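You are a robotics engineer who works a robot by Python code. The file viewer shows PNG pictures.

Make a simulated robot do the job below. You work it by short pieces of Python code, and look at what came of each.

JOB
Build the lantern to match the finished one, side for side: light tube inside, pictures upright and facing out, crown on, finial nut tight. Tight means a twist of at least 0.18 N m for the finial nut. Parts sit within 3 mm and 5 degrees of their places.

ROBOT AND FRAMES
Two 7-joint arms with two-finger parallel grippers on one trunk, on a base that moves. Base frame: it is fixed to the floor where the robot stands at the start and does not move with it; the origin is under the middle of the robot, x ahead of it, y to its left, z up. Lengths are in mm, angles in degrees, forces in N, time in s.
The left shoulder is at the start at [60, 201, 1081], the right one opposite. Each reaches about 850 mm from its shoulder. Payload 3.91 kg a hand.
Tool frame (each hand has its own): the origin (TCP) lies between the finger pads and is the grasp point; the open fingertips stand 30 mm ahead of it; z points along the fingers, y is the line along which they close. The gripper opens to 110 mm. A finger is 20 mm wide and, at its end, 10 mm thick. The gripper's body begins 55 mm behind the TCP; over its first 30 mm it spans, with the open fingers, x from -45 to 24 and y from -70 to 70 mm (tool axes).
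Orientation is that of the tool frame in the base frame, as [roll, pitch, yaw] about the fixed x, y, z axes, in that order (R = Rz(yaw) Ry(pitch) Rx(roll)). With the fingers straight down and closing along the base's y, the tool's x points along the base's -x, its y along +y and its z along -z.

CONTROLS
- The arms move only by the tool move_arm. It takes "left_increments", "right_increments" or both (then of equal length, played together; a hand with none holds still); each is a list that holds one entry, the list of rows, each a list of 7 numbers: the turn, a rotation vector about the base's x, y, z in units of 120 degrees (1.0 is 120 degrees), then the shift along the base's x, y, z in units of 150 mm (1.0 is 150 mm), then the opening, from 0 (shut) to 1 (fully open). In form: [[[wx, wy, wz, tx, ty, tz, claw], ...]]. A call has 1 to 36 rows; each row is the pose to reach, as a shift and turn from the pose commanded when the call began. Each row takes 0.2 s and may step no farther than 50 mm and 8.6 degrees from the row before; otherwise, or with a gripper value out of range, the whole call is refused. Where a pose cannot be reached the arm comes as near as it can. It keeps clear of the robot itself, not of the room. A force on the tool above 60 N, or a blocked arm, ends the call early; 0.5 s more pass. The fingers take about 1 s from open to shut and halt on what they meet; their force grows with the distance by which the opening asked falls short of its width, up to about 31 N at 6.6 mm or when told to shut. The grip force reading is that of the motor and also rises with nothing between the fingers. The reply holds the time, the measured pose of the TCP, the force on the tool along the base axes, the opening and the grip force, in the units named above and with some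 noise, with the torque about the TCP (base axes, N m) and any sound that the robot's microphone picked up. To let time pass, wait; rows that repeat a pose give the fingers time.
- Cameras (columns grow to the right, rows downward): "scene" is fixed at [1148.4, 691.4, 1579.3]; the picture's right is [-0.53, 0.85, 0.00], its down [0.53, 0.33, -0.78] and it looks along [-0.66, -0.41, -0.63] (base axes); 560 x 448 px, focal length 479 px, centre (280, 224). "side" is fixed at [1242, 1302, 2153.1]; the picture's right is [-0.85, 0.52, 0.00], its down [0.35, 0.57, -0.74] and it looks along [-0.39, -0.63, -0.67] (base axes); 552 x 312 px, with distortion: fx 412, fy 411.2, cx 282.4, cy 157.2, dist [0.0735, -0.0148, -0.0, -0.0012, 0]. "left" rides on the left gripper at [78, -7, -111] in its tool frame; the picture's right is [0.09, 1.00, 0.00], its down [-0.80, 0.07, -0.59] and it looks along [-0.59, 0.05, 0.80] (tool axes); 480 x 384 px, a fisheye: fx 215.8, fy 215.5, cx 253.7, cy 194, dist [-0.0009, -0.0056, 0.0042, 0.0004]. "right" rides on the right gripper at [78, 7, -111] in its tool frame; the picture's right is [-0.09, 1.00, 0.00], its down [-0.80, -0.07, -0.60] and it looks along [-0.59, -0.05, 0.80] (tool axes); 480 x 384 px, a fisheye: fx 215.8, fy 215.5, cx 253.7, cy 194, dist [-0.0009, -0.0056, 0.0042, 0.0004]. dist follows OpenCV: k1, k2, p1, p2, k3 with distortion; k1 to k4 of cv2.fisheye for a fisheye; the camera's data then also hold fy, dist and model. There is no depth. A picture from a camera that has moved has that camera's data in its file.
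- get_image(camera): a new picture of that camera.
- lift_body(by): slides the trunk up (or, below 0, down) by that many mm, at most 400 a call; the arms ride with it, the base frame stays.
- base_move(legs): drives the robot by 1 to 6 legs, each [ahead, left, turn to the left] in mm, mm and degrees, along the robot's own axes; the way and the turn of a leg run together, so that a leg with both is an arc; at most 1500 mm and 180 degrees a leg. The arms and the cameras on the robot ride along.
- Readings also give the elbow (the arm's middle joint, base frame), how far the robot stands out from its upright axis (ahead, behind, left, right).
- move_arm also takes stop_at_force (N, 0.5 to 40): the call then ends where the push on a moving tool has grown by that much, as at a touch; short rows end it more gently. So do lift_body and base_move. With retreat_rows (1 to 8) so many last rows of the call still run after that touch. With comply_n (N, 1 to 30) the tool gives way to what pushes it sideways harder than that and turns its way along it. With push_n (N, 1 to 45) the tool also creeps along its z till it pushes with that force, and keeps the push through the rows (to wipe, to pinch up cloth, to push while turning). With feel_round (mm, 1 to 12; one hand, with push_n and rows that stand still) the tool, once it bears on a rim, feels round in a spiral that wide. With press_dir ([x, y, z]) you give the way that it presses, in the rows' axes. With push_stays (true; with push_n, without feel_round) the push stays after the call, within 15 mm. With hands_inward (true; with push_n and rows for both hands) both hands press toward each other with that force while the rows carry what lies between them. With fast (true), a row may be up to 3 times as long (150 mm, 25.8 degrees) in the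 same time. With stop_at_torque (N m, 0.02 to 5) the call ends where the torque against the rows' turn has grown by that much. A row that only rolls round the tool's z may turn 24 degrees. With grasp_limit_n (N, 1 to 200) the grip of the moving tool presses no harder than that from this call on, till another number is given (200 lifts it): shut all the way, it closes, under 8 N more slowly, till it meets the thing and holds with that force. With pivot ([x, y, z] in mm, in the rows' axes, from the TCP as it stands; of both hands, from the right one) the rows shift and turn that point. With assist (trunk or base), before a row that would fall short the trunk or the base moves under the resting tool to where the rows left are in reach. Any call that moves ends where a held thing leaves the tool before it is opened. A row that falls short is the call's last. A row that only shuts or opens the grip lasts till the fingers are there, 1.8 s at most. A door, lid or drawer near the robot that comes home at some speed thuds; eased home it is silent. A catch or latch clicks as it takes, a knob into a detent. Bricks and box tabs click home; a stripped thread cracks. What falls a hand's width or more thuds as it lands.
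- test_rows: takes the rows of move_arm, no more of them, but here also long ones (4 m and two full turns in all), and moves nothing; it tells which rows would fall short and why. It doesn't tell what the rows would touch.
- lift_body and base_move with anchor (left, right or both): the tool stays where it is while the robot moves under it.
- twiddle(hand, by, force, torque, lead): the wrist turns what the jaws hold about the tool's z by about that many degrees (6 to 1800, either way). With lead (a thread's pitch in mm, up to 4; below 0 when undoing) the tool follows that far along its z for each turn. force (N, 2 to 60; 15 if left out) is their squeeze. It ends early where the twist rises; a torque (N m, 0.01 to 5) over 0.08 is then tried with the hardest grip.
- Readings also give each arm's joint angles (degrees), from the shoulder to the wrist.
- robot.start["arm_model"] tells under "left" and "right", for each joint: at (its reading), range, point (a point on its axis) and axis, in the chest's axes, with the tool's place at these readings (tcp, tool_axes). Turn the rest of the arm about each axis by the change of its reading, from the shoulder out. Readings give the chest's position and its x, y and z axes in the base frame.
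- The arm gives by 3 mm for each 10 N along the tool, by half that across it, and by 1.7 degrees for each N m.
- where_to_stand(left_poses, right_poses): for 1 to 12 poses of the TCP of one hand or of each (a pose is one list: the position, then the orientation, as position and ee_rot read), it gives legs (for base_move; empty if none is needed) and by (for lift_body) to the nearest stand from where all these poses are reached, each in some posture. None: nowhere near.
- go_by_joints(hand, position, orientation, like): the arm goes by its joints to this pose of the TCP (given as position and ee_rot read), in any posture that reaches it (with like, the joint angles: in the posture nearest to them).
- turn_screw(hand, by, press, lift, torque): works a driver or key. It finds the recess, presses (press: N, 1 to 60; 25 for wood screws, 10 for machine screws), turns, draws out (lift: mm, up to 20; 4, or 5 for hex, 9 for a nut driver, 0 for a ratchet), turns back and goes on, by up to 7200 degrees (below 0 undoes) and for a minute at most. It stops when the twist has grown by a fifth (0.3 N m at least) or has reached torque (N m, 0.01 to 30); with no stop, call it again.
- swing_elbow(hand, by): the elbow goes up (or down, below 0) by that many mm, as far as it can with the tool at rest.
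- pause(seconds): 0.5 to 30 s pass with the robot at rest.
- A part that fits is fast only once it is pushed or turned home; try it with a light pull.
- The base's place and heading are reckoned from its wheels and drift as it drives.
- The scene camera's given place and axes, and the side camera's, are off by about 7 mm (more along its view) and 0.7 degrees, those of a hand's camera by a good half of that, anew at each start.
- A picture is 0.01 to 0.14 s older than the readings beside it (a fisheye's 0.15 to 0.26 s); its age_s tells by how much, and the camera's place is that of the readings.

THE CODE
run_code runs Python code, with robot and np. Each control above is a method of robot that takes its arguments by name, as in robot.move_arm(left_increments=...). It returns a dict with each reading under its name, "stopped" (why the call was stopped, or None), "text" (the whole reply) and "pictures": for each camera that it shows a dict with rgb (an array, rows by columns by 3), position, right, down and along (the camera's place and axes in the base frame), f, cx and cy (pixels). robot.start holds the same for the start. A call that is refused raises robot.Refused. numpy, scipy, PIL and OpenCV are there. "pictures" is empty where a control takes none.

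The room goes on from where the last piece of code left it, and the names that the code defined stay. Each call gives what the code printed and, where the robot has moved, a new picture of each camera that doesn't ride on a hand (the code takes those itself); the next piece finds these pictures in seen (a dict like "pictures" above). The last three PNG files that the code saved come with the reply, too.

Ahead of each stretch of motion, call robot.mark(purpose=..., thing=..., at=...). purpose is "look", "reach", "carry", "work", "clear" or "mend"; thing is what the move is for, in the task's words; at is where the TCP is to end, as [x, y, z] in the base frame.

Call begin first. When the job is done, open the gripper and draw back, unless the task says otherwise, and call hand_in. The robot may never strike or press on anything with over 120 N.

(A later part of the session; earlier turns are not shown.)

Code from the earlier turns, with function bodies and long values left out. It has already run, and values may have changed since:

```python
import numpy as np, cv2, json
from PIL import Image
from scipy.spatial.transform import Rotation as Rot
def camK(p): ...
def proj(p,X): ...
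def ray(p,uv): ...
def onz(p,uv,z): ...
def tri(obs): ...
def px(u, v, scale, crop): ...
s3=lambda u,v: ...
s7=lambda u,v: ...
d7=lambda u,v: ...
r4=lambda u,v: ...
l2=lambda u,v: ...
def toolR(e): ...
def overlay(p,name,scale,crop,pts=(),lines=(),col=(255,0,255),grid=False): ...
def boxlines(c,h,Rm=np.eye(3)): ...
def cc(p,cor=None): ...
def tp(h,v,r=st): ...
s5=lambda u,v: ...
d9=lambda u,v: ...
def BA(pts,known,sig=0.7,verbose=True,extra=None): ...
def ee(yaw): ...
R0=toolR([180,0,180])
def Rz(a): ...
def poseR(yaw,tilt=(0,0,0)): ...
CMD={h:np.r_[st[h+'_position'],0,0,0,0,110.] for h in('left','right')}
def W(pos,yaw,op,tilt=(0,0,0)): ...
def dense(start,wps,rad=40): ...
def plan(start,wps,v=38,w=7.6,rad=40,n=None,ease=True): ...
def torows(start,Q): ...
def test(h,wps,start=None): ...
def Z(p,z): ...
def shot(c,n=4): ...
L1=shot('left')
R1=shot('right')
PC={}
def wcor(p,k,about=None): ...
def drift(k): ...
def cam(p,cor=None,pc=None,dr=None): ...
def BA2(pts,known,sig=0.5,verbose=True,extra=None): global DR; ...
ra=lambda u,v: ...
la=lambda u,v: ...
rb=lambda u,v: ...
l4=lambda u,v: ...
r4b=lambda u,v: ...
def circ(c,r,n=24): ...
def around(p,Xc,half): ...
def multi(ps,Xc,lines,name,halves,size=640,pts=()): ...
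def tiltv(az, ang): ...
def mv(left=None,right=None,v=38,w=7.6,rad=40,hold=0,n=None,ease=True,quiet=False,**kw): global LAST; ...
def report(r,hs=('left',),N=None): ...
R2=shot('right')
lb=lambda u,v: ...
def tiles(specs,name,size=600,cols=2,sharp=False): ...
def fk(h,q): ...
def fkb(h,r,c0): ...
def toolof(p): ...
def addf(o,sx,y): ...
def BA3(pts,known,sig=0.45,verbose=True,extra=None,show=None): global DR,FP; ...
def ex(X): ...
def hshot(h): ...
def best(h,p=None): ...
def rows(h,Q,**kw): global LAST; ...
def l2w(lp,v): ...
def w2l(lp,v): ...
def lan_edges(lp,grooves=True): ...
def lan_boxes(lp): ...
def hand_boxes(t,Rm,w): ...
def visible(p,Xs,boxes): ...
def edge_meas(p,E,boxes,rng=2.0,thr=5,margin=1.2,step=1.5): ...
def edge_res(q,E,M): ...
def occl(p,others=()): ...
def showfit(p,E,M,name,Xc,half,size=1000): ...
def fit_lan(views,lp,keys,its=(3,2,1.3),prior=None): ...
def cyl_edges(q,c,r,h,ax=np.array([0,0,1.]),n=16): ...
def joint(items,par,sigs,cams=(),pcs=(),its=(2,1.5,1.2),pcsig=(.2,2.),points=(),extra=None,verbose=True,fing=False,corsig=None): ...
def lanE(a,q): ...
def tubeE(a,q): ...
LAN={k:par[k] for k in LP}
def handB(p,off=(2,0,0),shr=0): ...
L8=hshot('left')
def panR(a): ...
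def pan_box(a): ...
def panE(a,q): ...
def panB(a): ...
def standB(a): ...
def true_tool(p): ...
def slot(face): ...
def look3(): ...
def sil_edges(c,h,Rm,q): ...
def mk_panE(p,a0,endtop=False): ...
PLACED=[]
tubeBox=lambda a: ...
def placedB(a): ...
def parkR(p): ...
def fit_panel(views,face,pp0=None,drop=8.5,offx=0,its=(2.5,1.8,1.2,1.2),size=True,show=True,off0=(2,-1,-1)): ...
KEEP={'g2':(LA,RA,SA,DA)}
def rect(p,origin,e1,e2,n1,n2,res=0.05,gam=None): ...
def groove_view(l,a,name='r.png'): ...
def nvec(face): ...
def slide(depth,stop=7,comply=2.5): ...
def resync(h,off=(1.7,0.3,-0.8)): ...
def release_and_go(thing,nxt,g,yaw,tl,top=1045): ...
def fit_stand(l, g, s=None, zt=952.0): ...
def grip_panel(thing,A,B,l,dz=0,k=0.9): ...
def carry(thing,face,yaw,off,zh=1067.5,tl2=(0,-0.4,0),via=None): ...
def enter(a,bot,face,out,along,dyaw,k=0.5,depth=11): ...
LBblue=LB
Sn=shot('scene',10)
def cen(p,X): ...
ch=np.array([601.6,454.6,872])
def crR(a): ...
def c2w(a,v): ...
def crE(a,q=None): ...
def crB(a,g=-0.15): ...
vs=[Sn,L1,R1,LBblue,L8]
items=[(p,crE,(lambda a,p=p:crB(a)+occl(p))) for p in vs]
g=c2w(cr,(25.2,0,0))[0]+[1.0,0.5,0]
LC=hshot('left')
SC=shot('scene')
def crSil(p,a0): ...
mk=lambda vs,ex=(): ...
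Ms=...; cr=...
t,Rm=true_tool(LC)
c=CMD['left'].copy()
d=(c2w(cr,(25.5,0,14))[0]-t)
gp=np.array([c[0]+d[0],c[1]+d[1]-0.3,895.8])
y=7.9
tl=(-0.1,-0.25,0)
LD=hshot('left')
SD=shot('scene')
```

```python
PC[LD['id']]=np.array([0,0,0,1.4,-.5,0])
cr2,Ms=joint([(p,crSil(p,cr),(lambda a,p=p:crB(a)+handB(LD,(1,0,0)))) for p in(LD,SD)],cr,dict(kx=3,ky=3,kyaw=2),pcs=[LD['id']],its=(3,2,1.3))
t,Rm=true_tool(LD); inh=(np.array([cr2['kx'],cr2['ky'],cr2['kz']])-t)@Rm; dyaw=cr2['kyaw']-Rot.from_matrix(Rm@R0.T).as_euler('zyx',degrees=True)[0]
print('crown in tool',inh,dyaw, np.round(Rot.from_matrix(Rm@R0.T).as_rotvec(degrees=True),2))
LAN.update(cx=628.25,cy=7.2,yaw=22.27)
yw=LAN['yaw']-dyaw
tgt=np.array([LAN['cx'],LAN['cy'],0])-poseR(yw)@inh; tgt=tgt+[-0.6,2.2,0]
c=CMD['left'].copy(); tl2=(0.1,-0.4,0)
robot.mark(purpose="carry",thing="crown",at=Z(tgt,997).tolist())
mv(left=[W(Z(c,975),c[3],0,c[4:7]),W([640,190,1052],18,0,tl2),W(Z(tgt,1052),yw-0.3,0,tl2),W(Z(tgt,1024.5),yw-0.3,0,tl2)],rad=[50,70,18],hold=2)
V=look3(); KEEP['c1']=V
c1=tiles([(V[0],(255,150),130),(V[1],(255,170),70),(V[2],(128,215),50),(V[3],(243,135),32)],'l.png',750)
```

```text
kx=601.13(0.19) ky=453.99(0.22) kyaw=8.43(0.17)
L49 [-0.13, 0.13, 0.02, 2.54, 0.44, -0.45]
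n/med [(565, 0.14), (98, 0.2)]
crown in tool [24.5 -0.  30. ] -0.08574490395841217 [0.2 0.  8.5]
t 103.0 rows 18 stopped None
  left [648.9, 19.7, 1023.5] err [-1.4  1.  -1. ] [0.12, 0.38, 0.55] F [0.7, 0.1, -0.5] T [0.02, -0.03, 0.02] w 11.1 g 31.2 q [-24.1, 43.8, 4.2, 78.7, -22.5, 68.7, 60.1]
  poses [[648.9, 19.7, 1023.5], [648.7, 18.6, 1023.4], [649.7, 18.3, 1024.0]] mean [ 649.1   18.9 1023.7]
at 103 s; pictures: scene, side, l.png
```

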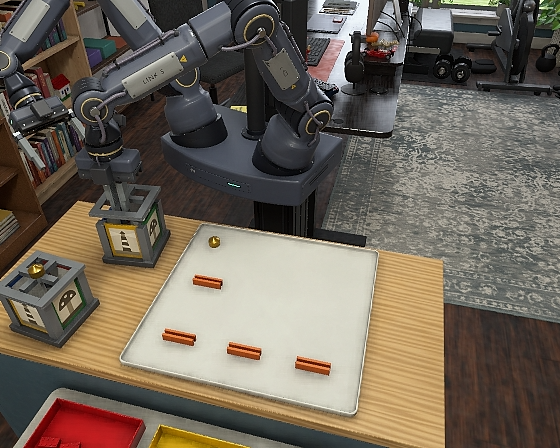

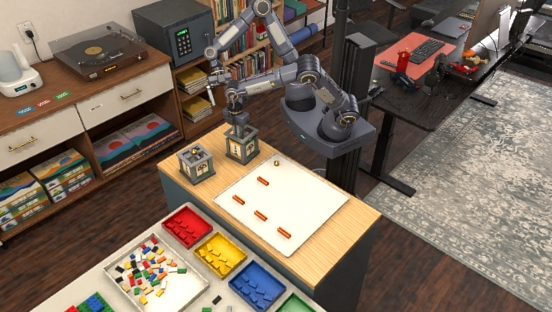

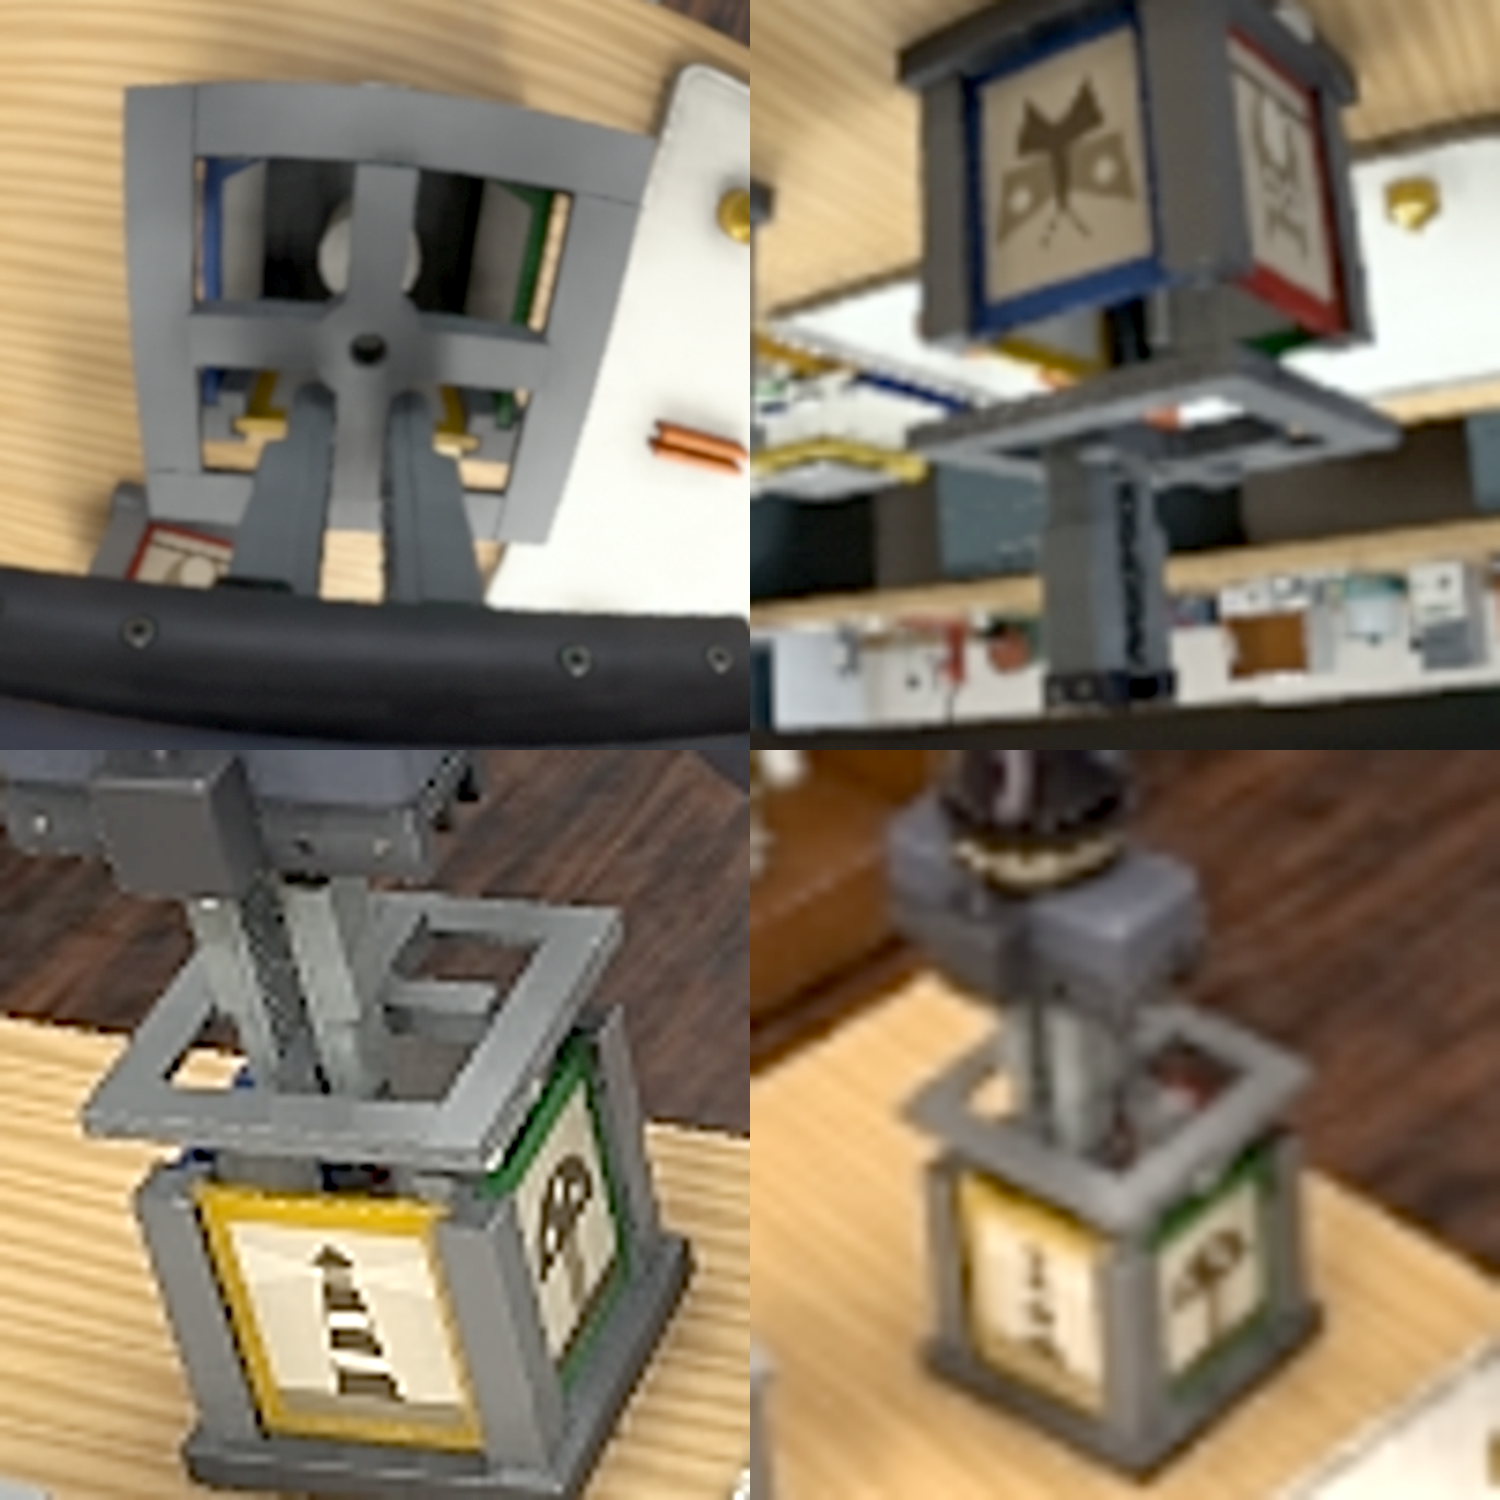

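```python
def lanE2(a,q):
    E=list(lanE(a,q))
    for f in(0,90,180,270):
        Rm=Rz(f)
        for x in(43.1,46.9): E.append(l2w(a,np.array([[x,-33,89.3],[x,33,89.3]])@Rm.T))
    return np.array(E)
def placedB(a):
    return [(l2w(a,(45*np.cos(np.radians(f)),45*np.sin(np.radians(f)),44.5))[0],np.array([1.7,37,44.5]),Rz(a['yaw']+f)) for f in PLACED]
def fit_crown(V,off0=(2,-1.5,-1),its=(2.5,1.8,1.2)):
    global cr
    l=V[0]; rid=V[1]['id']; PC[l['id']]=np.r_[0,0,0,off0].astype(float); PC[rid]=np.zeros(6)
    exr=lambda a,cor,pc:pc[rid]/np.repeat([.05,.4],3)
    a=dict(LAN); a.update(cr); t,Rm=true_tool(l); k=t+Rm@inh
    a.update(kx=k[0],ky=k[1],kz=k[2],kyaw=Rot.from_matrix(Rm@R0.T).as_euler('zyx',degrees=True)[0]+dyaw,krx=0,kry=0)
    hB=hand_boxes(t,Rm,13)
    items=[(p,(lanE2 if p is l else lanE),lambda a:lan_boxes(a)+tubeBox(a)+placedB(a)+crB(a,0.8)+hB+occl(R2)) for p in V[:3]]+[(p,crSil(p,a),lambda a:crB(a)+hB+occl(R2)) for p in V]
    a,Ms=joint(items,a,dict(cx=1,cy=1,yaw=1,kx=3,ky=3,kz=3,kyaw=1,krx=1,kry=1,ka=.3,kt=.5),pcs=[l['id'],rid],pcsig=(.2,2.5),its=its,extra=exr)
    ims=[cv2.resize(showfit(p,list(crE(a))+[e for e in lanE2(a,None) if min(e[0][2],e[1][2])>950],np.vstack([Ms[3+i]]+([Ms[i]] if i<3 else [])),None,np.array([a['kx'],a['ky'],a['kz']-(0 if i==0 else 15)]),hh,750),(750,750)) for i,(p,hh) in enumerate(zip(V,(105,55,42,25)))]
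    Image.fromarray(np.vstack([np.hstack(ims[:2]),np.hstack(ims[2:])])).save('l.png')
    t,Rm=true_tool(l)
    print('crown - rod',np.round([a['kx']-a['cx'],a['ky']-a['cy'],a['kz']-a['z']],2).tolist(),'dyaw',round(a['kyaw']-a['yaw'],2),'true-cmd',t-CMD['left'][:3],'in tool',(np.array([a['kx'],a['ky'],a['kz']])-t)@Rm)
    return a
ac=fit_crown(V)
```

```text
cx=628.43(0.15) cy=7.34(0.17) yaw=22.23(0.10) kx=629.14(0.19) ky=7.96(0.17) kz=993.49(0.17) kyaw=22.34(0.13) krx=0.06(0.13) kry=-0.12(0.13) ka=56.10(0.07) kt=5.12(0.14)
L50 [-0.08, 0.21, -0.16, 2.82, -0.53, -1.7]
R51 [0.01, 0.01, -0.01, 0.31, 0.05, 0.09]
n/med [(79, 0.09), (300, 0.14), (266, 0.16), (658, 0.12), (109, 0.23), (118, 0.26), (44, 0.16)]
crown - rod [0.71, 0.62, 118.3] dyaw 0.11 true-cmd [ 1.9 -1.3 -2.5] in tool [25.  -0.1 28.5]
at 103 s; pictures: l.png
```

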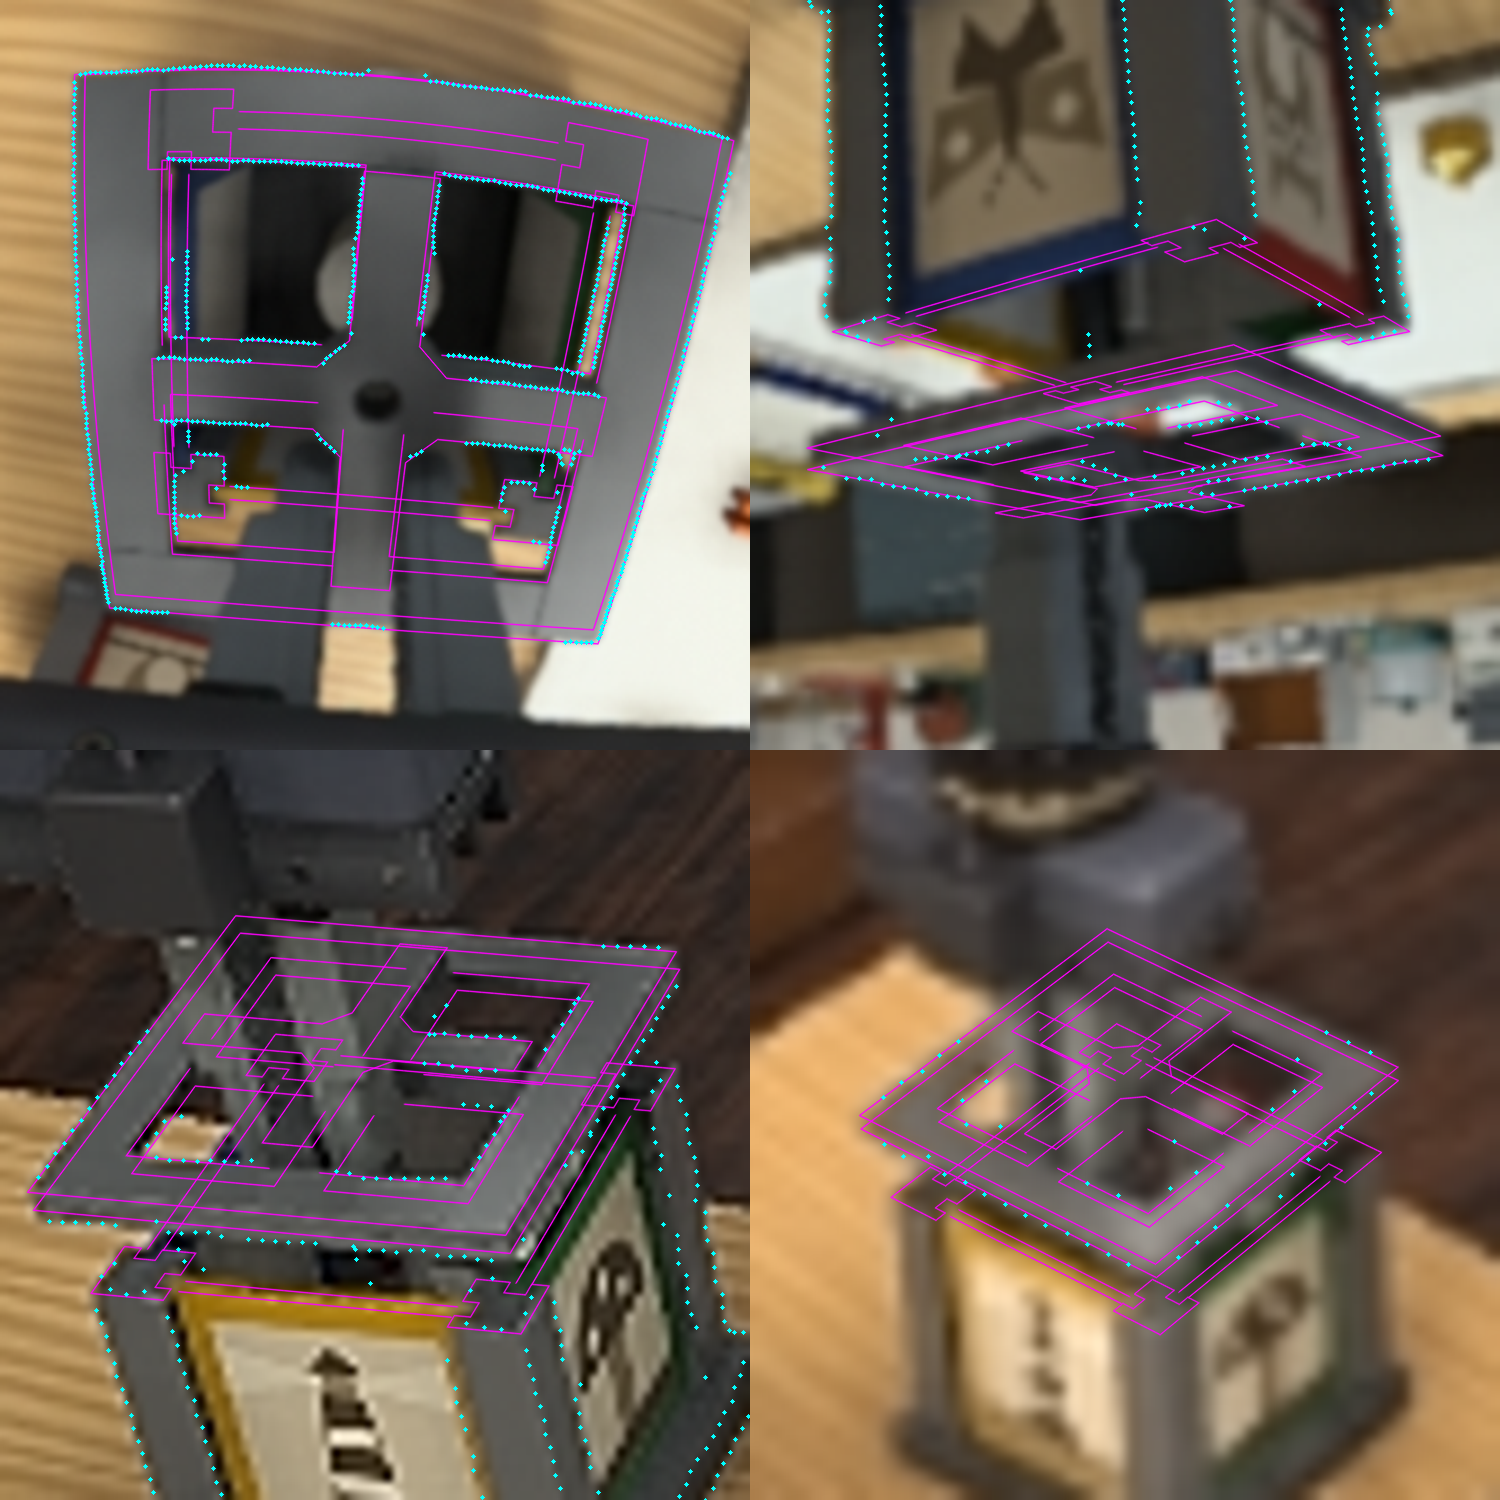

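```python
c=CMD['left'].copy(); c[:2]+=[-0.6,-0.6]
ds=[1.5,3.5,5.5,7.5,9.5,12,16,20,23,25,27,29,31]
r=rows('left',np.array([c-np.r_[0,0,d,np.zeros(5)] for d in ds]),stop_at_force=4)
V=look3(); KEEP['c2']=V
c1=tiles([(V[0],(255,150),130),(V[1],(255,160),70),(V[2],(128,220),50),(V[0],(252,141),30)],'l.png',750)
```

```text
t 104.9 rows 13 stopped stopped in row 7 (left hand): the force on the tool changed by as much as was asked; the commanded pose now lies on the row's line, as far along as the tool got
  left [646.6, 16.5, 1016.1] err [-3.1 -1.6 22.6] [0.16, 0.29, 0.45] F [1.2, 1.2, -0.6] T [0.01, -0.01, -0.01] w 11.1 g 31.2 q [-24.3, 44.3, 4.0, 79.5, -22.7, 67.5, 60.6]
  TEXT: ["left joints allow a turn about the tool's z of: [250.0, -160.0]", "stopped in row 7 (left hand): the force on the tool changed by as much as was asked; the commanded pose now lies on the row's line, as far along as the tool got"]
  poses [[646.6, 16.5, 1016.1], [647.0, 16.4, 1015.9], [646.9, 16.6, 1014.6]] mean [ 646.8   16.5 1015.5]
at 105 s; pictures: scene, side, l.png
```

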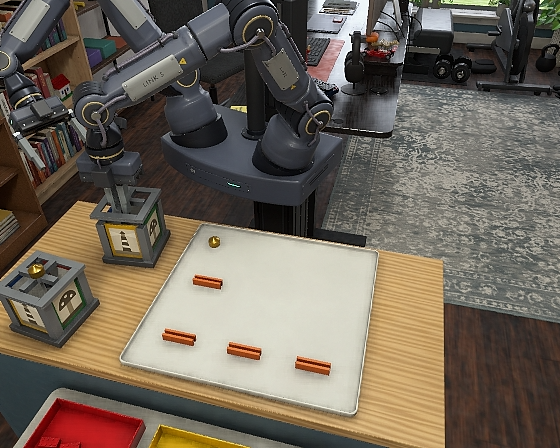

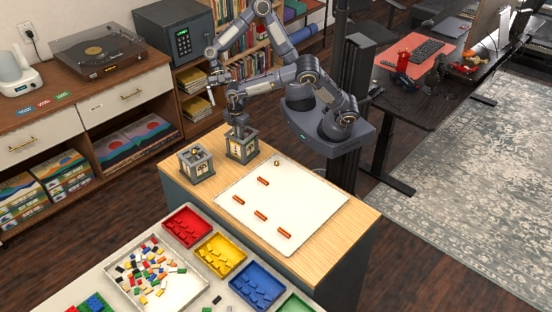

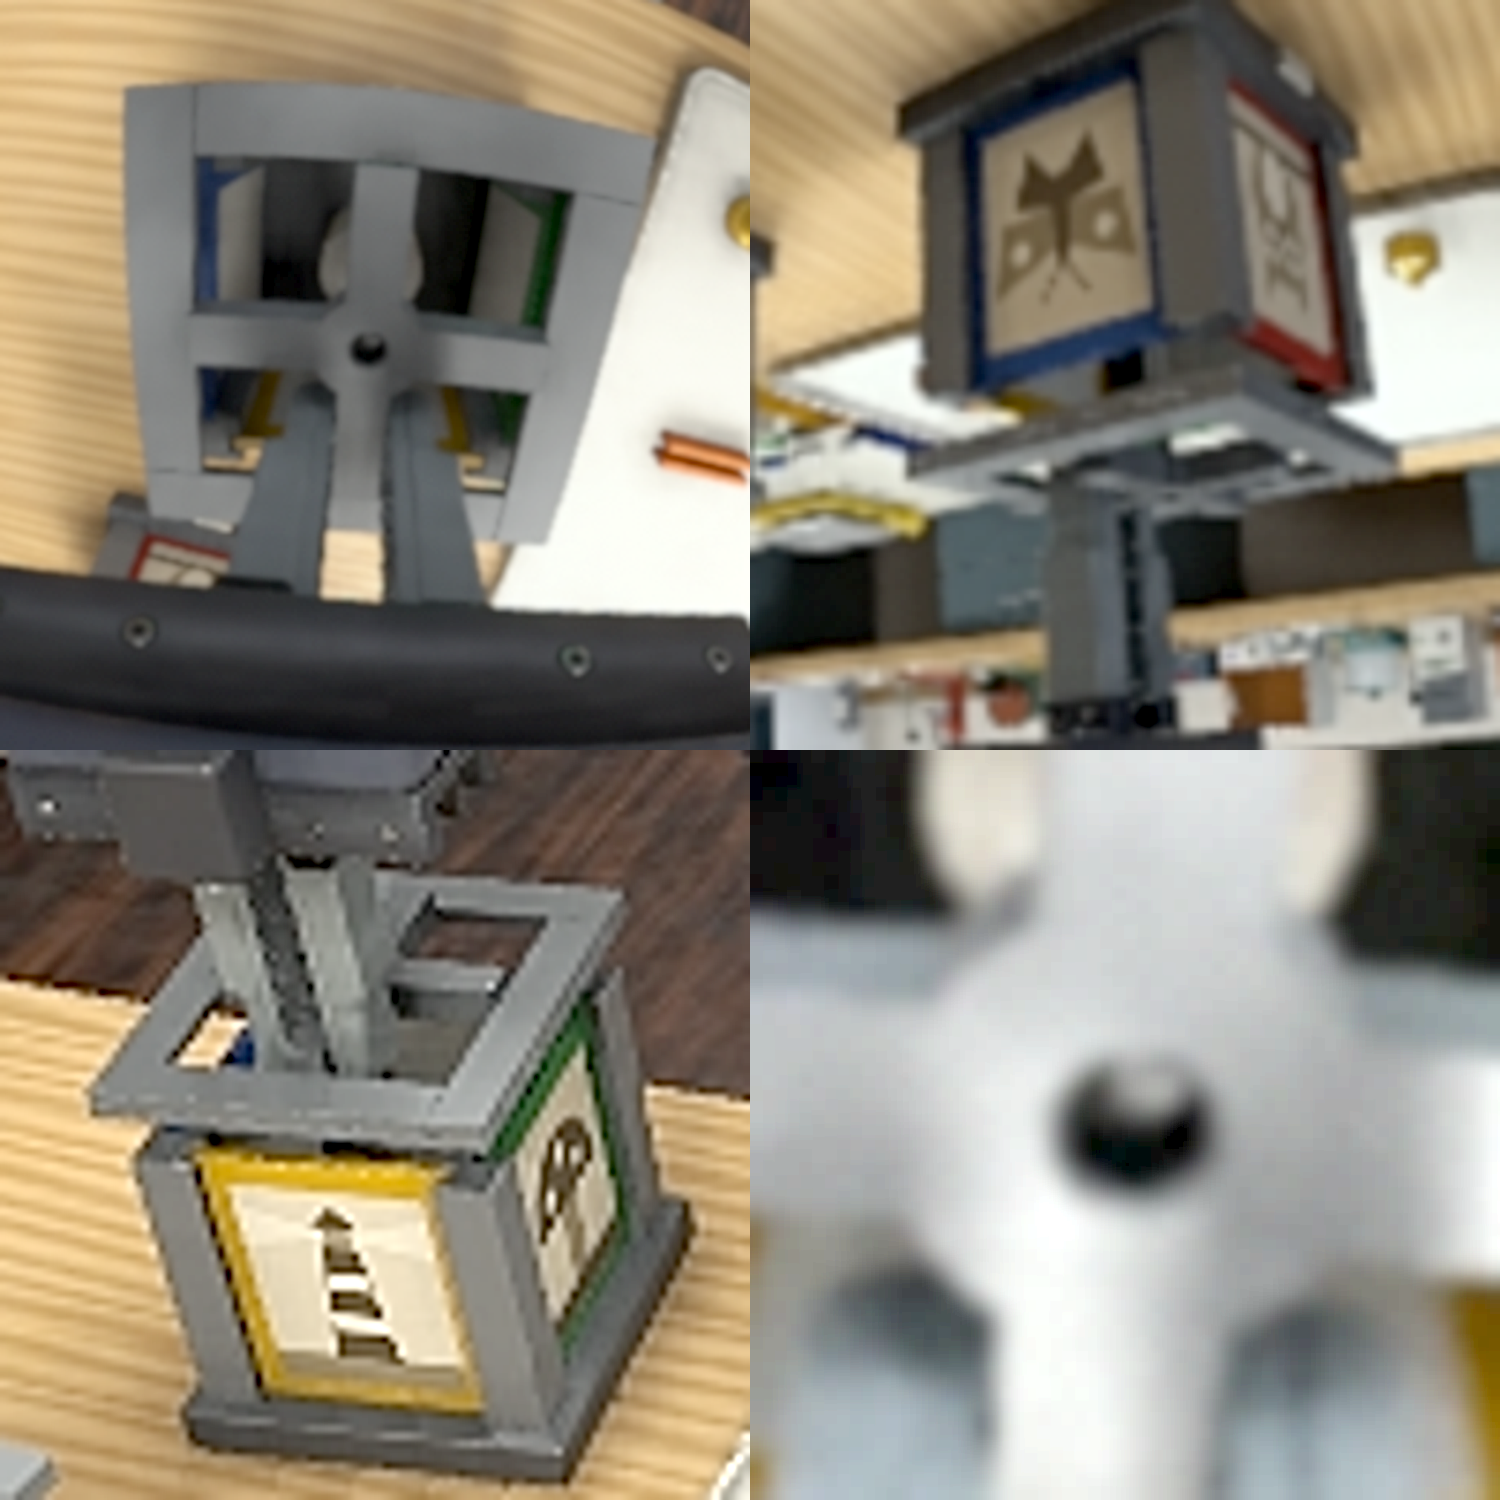

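```python
CMD['left'][2]=1016.0
cr.update(ka=56.3,kt=5.3)
ac=fit_crown(V)
```

```text
cx=628.37(0.15) cy=7.26(0.18) yaw=22.20(0.10) kx=626.85(0.25) ky=6.46(0.26) kz=985.51(0.20) kyaw=22.36(0.17) krx=0.22(0.15) kry=-0.21(0.14) ka=56.15(0.08) kt=5.30(0.15)
L52 [-0.04, 0.14, -0.04, 3.11, -0.63, -0.04]
R53 [0.0, 0.01, -0.02, 0.37, -0.1, 0.09]
n/med [(13, 0.09), (303, 0.13), (265, 0.17), (550, 0.09), (122, 0.31), (110, 0.29), (41, 0.19)]
crown - rod [-1.52, -0.81, 110.32] dyaw 0.16 true-cmd [ 0.1 -2.3 -1.6] in tool [24.9 -0.1 28.8]
at 105 s; pictures: l.png
```

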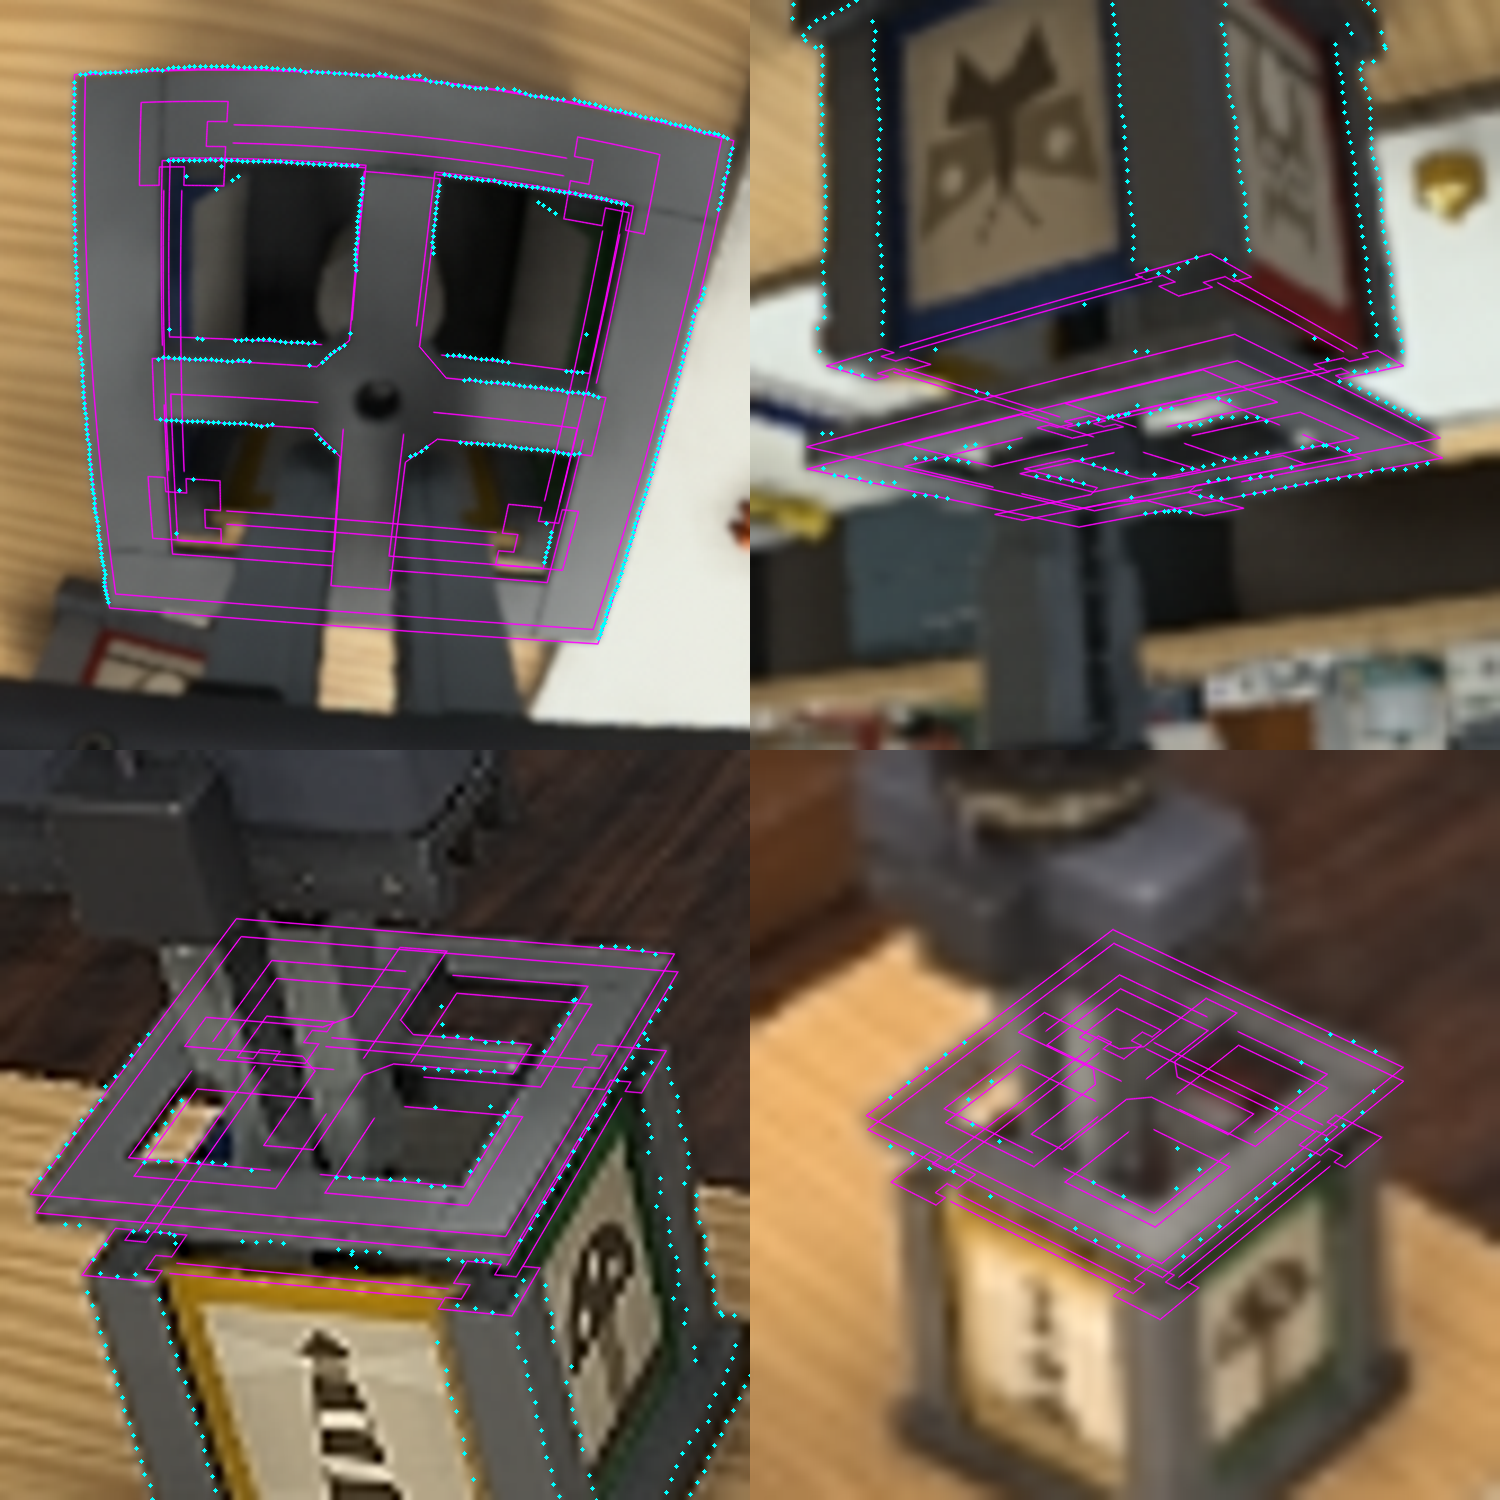

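```python
c=CMD['left'].copy(); c[:2]+=[1.4,1.1]
ds=[0.3,2,4,8,12,15,17.5,19.5,21.5,24]
r=rows('left',np.array([c-np.r_[0,0,d,np.zeros(5)] for d in ds]),stop_at_force=6,comply_n=2.5)
V=look3(); KEEP['c3']=V
c1=tiles([(V[0],(255,150),130),(V[1],(255,150),70),(V[2],(128,225),50),(V[0],(252,141),30)],'r.png',750)
```

```text
t 107.6 rows 10 stopped stopped in row 10 (left hand): the force on the tool changed by as much as was asked; the commanded pose now lies on the row's line, as far along as the tool got
  left [649.3, 16.4, 995.7] err [-1.8 -2.8  3.7] [0.05, 0.57, 0.34] F [-0.6, 0.6, -0.6] T [0.0, -0.02, -0.01] w 11.1 g 31.5 q [-23.6, 45.9, 3.5, 80.4, -22.8, 64.9, 60.5]
  TEXT: ["left joints allow a turn about the tool's z of: [250.0, -160.0]", "stopped in row 10 (left hand): the force on the tool changed by as much as was asked; the commanded pose now lies on the row's line, as far along as the tool got"]
  poses [[649.3, 16.4, 995.7], [648.9, 17.4, 996.2], [648.9, 16.1, 996.6]] mean [649.1  16.6 996.2]
at 108 s; pictures: scene, side, r.png
```

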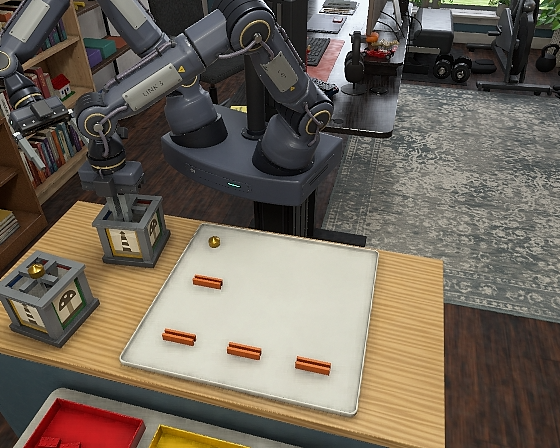

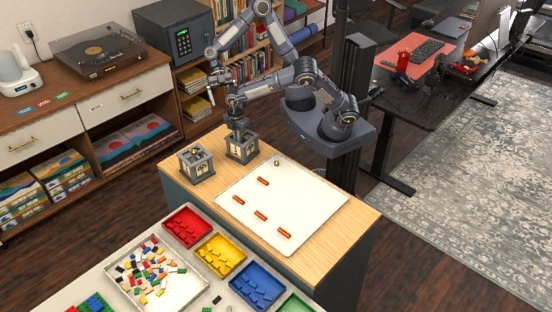

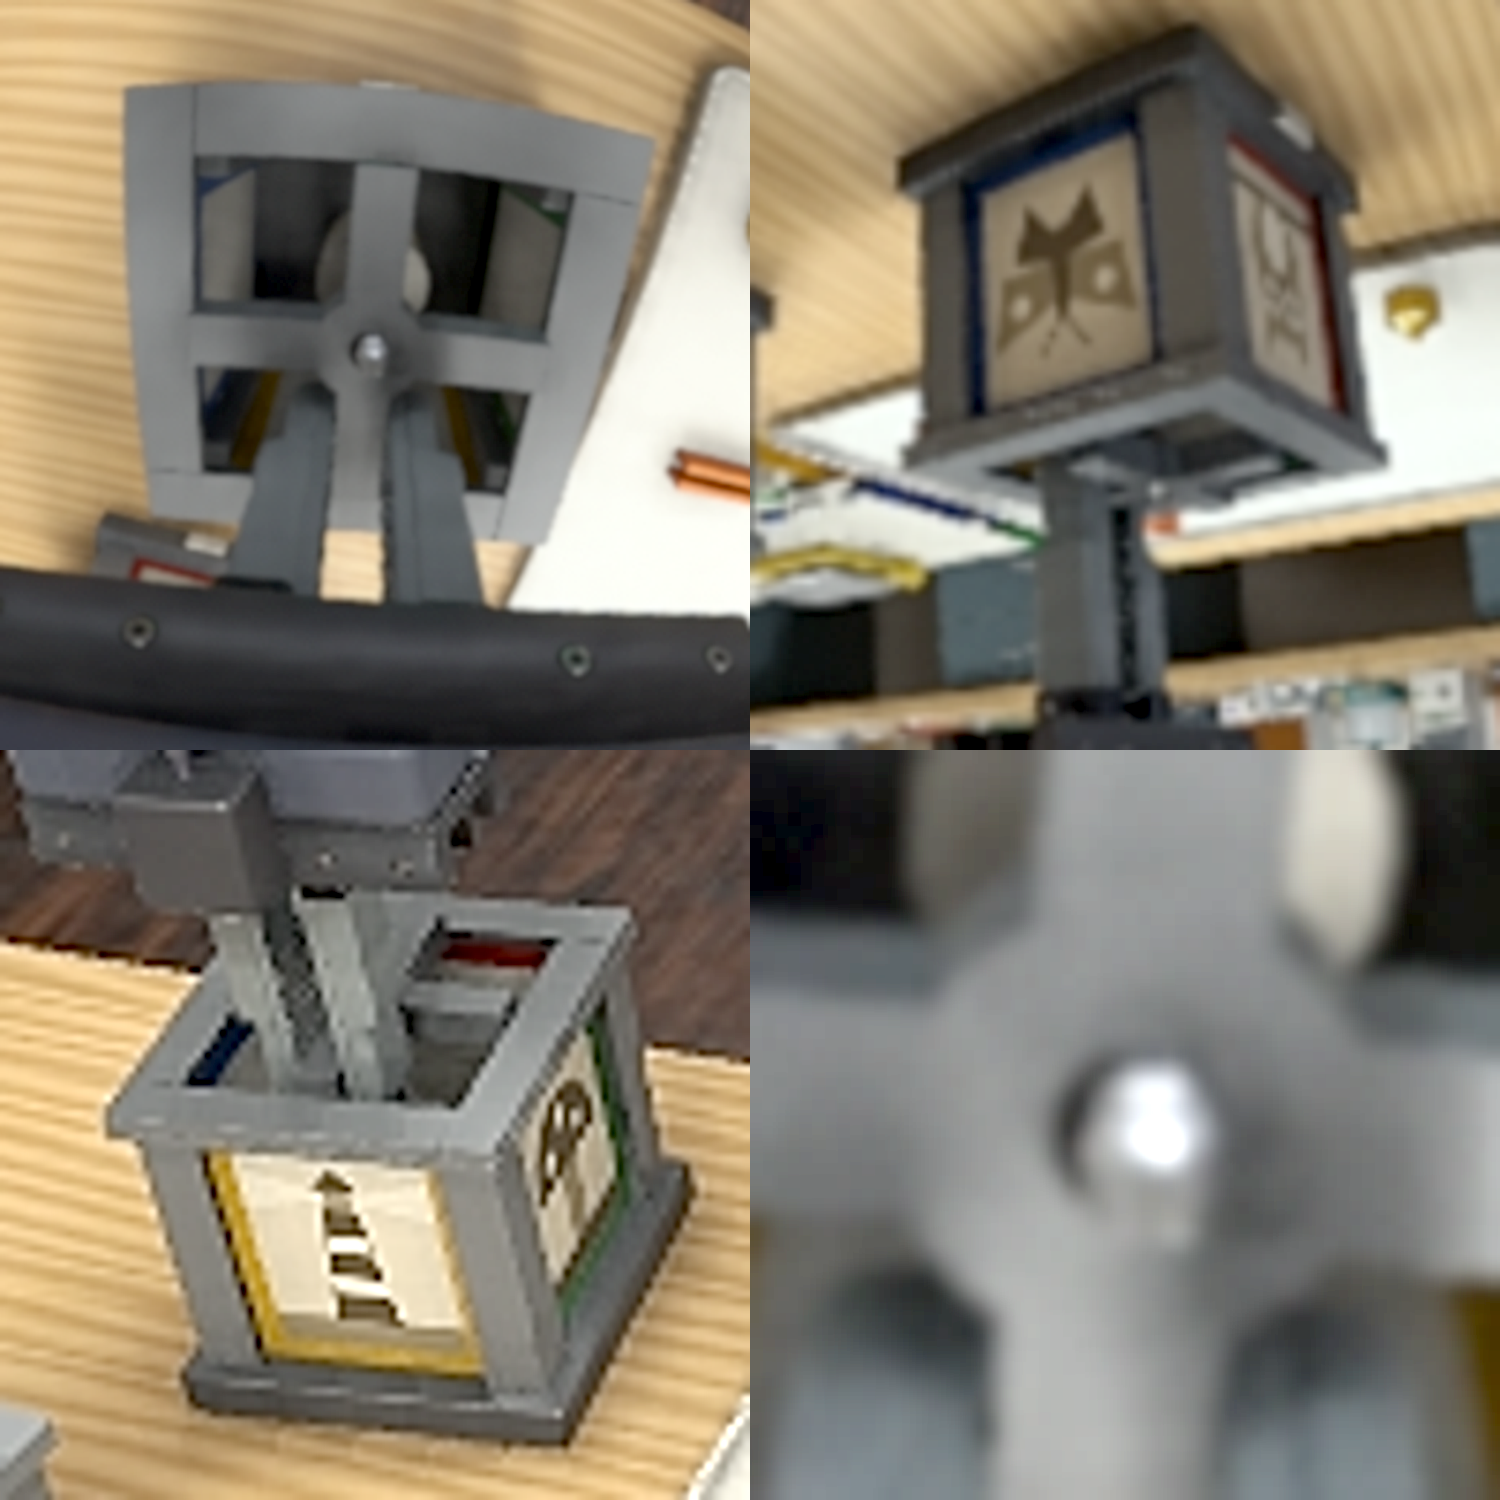

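```python
CMD['left'][:3]=[651.1,18.8,996.3]
c=CMD['left'].copy()
robot.mark(purpose="clear",thing="crown",at=Z(c,1035).tolist())
c[7]=23; rows('left',np.array([c]))
nt=np.array([530.0,148.3,864.0]); g=nt+[0.5,1.5,0]
robot.mark(purpose="reach",thing="finial nut",at=Z(g,897).tolist())
tl=(0,-0.3,0)
mv(left=[W(Z(c,1058),c[3],23,c[4:7]),W(Z(g,1040),22,44,tl),W(Z(g,935),22,44,tl)],rad=[30,50],hold=1)
V=look3(); KEEP['n0']=V; LN=V[0]
ln=circ(Z(nt,864),12.5)+circ(Z(nt,876),12.5)+[(Z(nt,876),Z(nt,886))]
a1=overlay(cam(LN),None,750/70,around(cam(LN),nt+[0,0,10],35),lines=ln); a2=overlay(cam(V[1]),None,750/30,around(cam(V[1]),nt+[0,0,10],15),lines=ln)
Image.fromarray(np.hstack([a1[:749,:749],a2[:749,:749]])).save('l.png')
c1=tiles([(V[1],(255,150),70),(V[2],(128,225),50)],'r.png',750)
```

```text
t 108.4 rows 1 stopped None
  left [649.0, 15.9, 996.1] err [-2.1 -2.9 -0.2] [0.1, 0.7, 0.34] F [-0.1, -0.2, -0.6] T [0.0, -0.04, -0.02] w 23.0 g 0.1 q [-23.7, 46.0, 3.5, 80.3, -22.8, 65.0, 60.5]
t 111.0 rows 11 stopped None
  left [527.4, 147.4, 931.6] err [-3.1 -2.4 -3.4] [-0.02, 0.62, 0.5] F [-0.2, 0.0, 0.2] T [0.01, 0.04, -0.02] w 44.0 g 0.0 q [-14.6, 28.6, -2.7, 118.3, -28.1, 41.3, 57.2]
  poses [[527.4, 147.4, 931.6], [527.4, 146.2, 932.8], [527.4, 147.8, 932.9]] mean [527.4 147.1 932.4]
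at 111 s; pictures: scene, side, l.png, r.png
```

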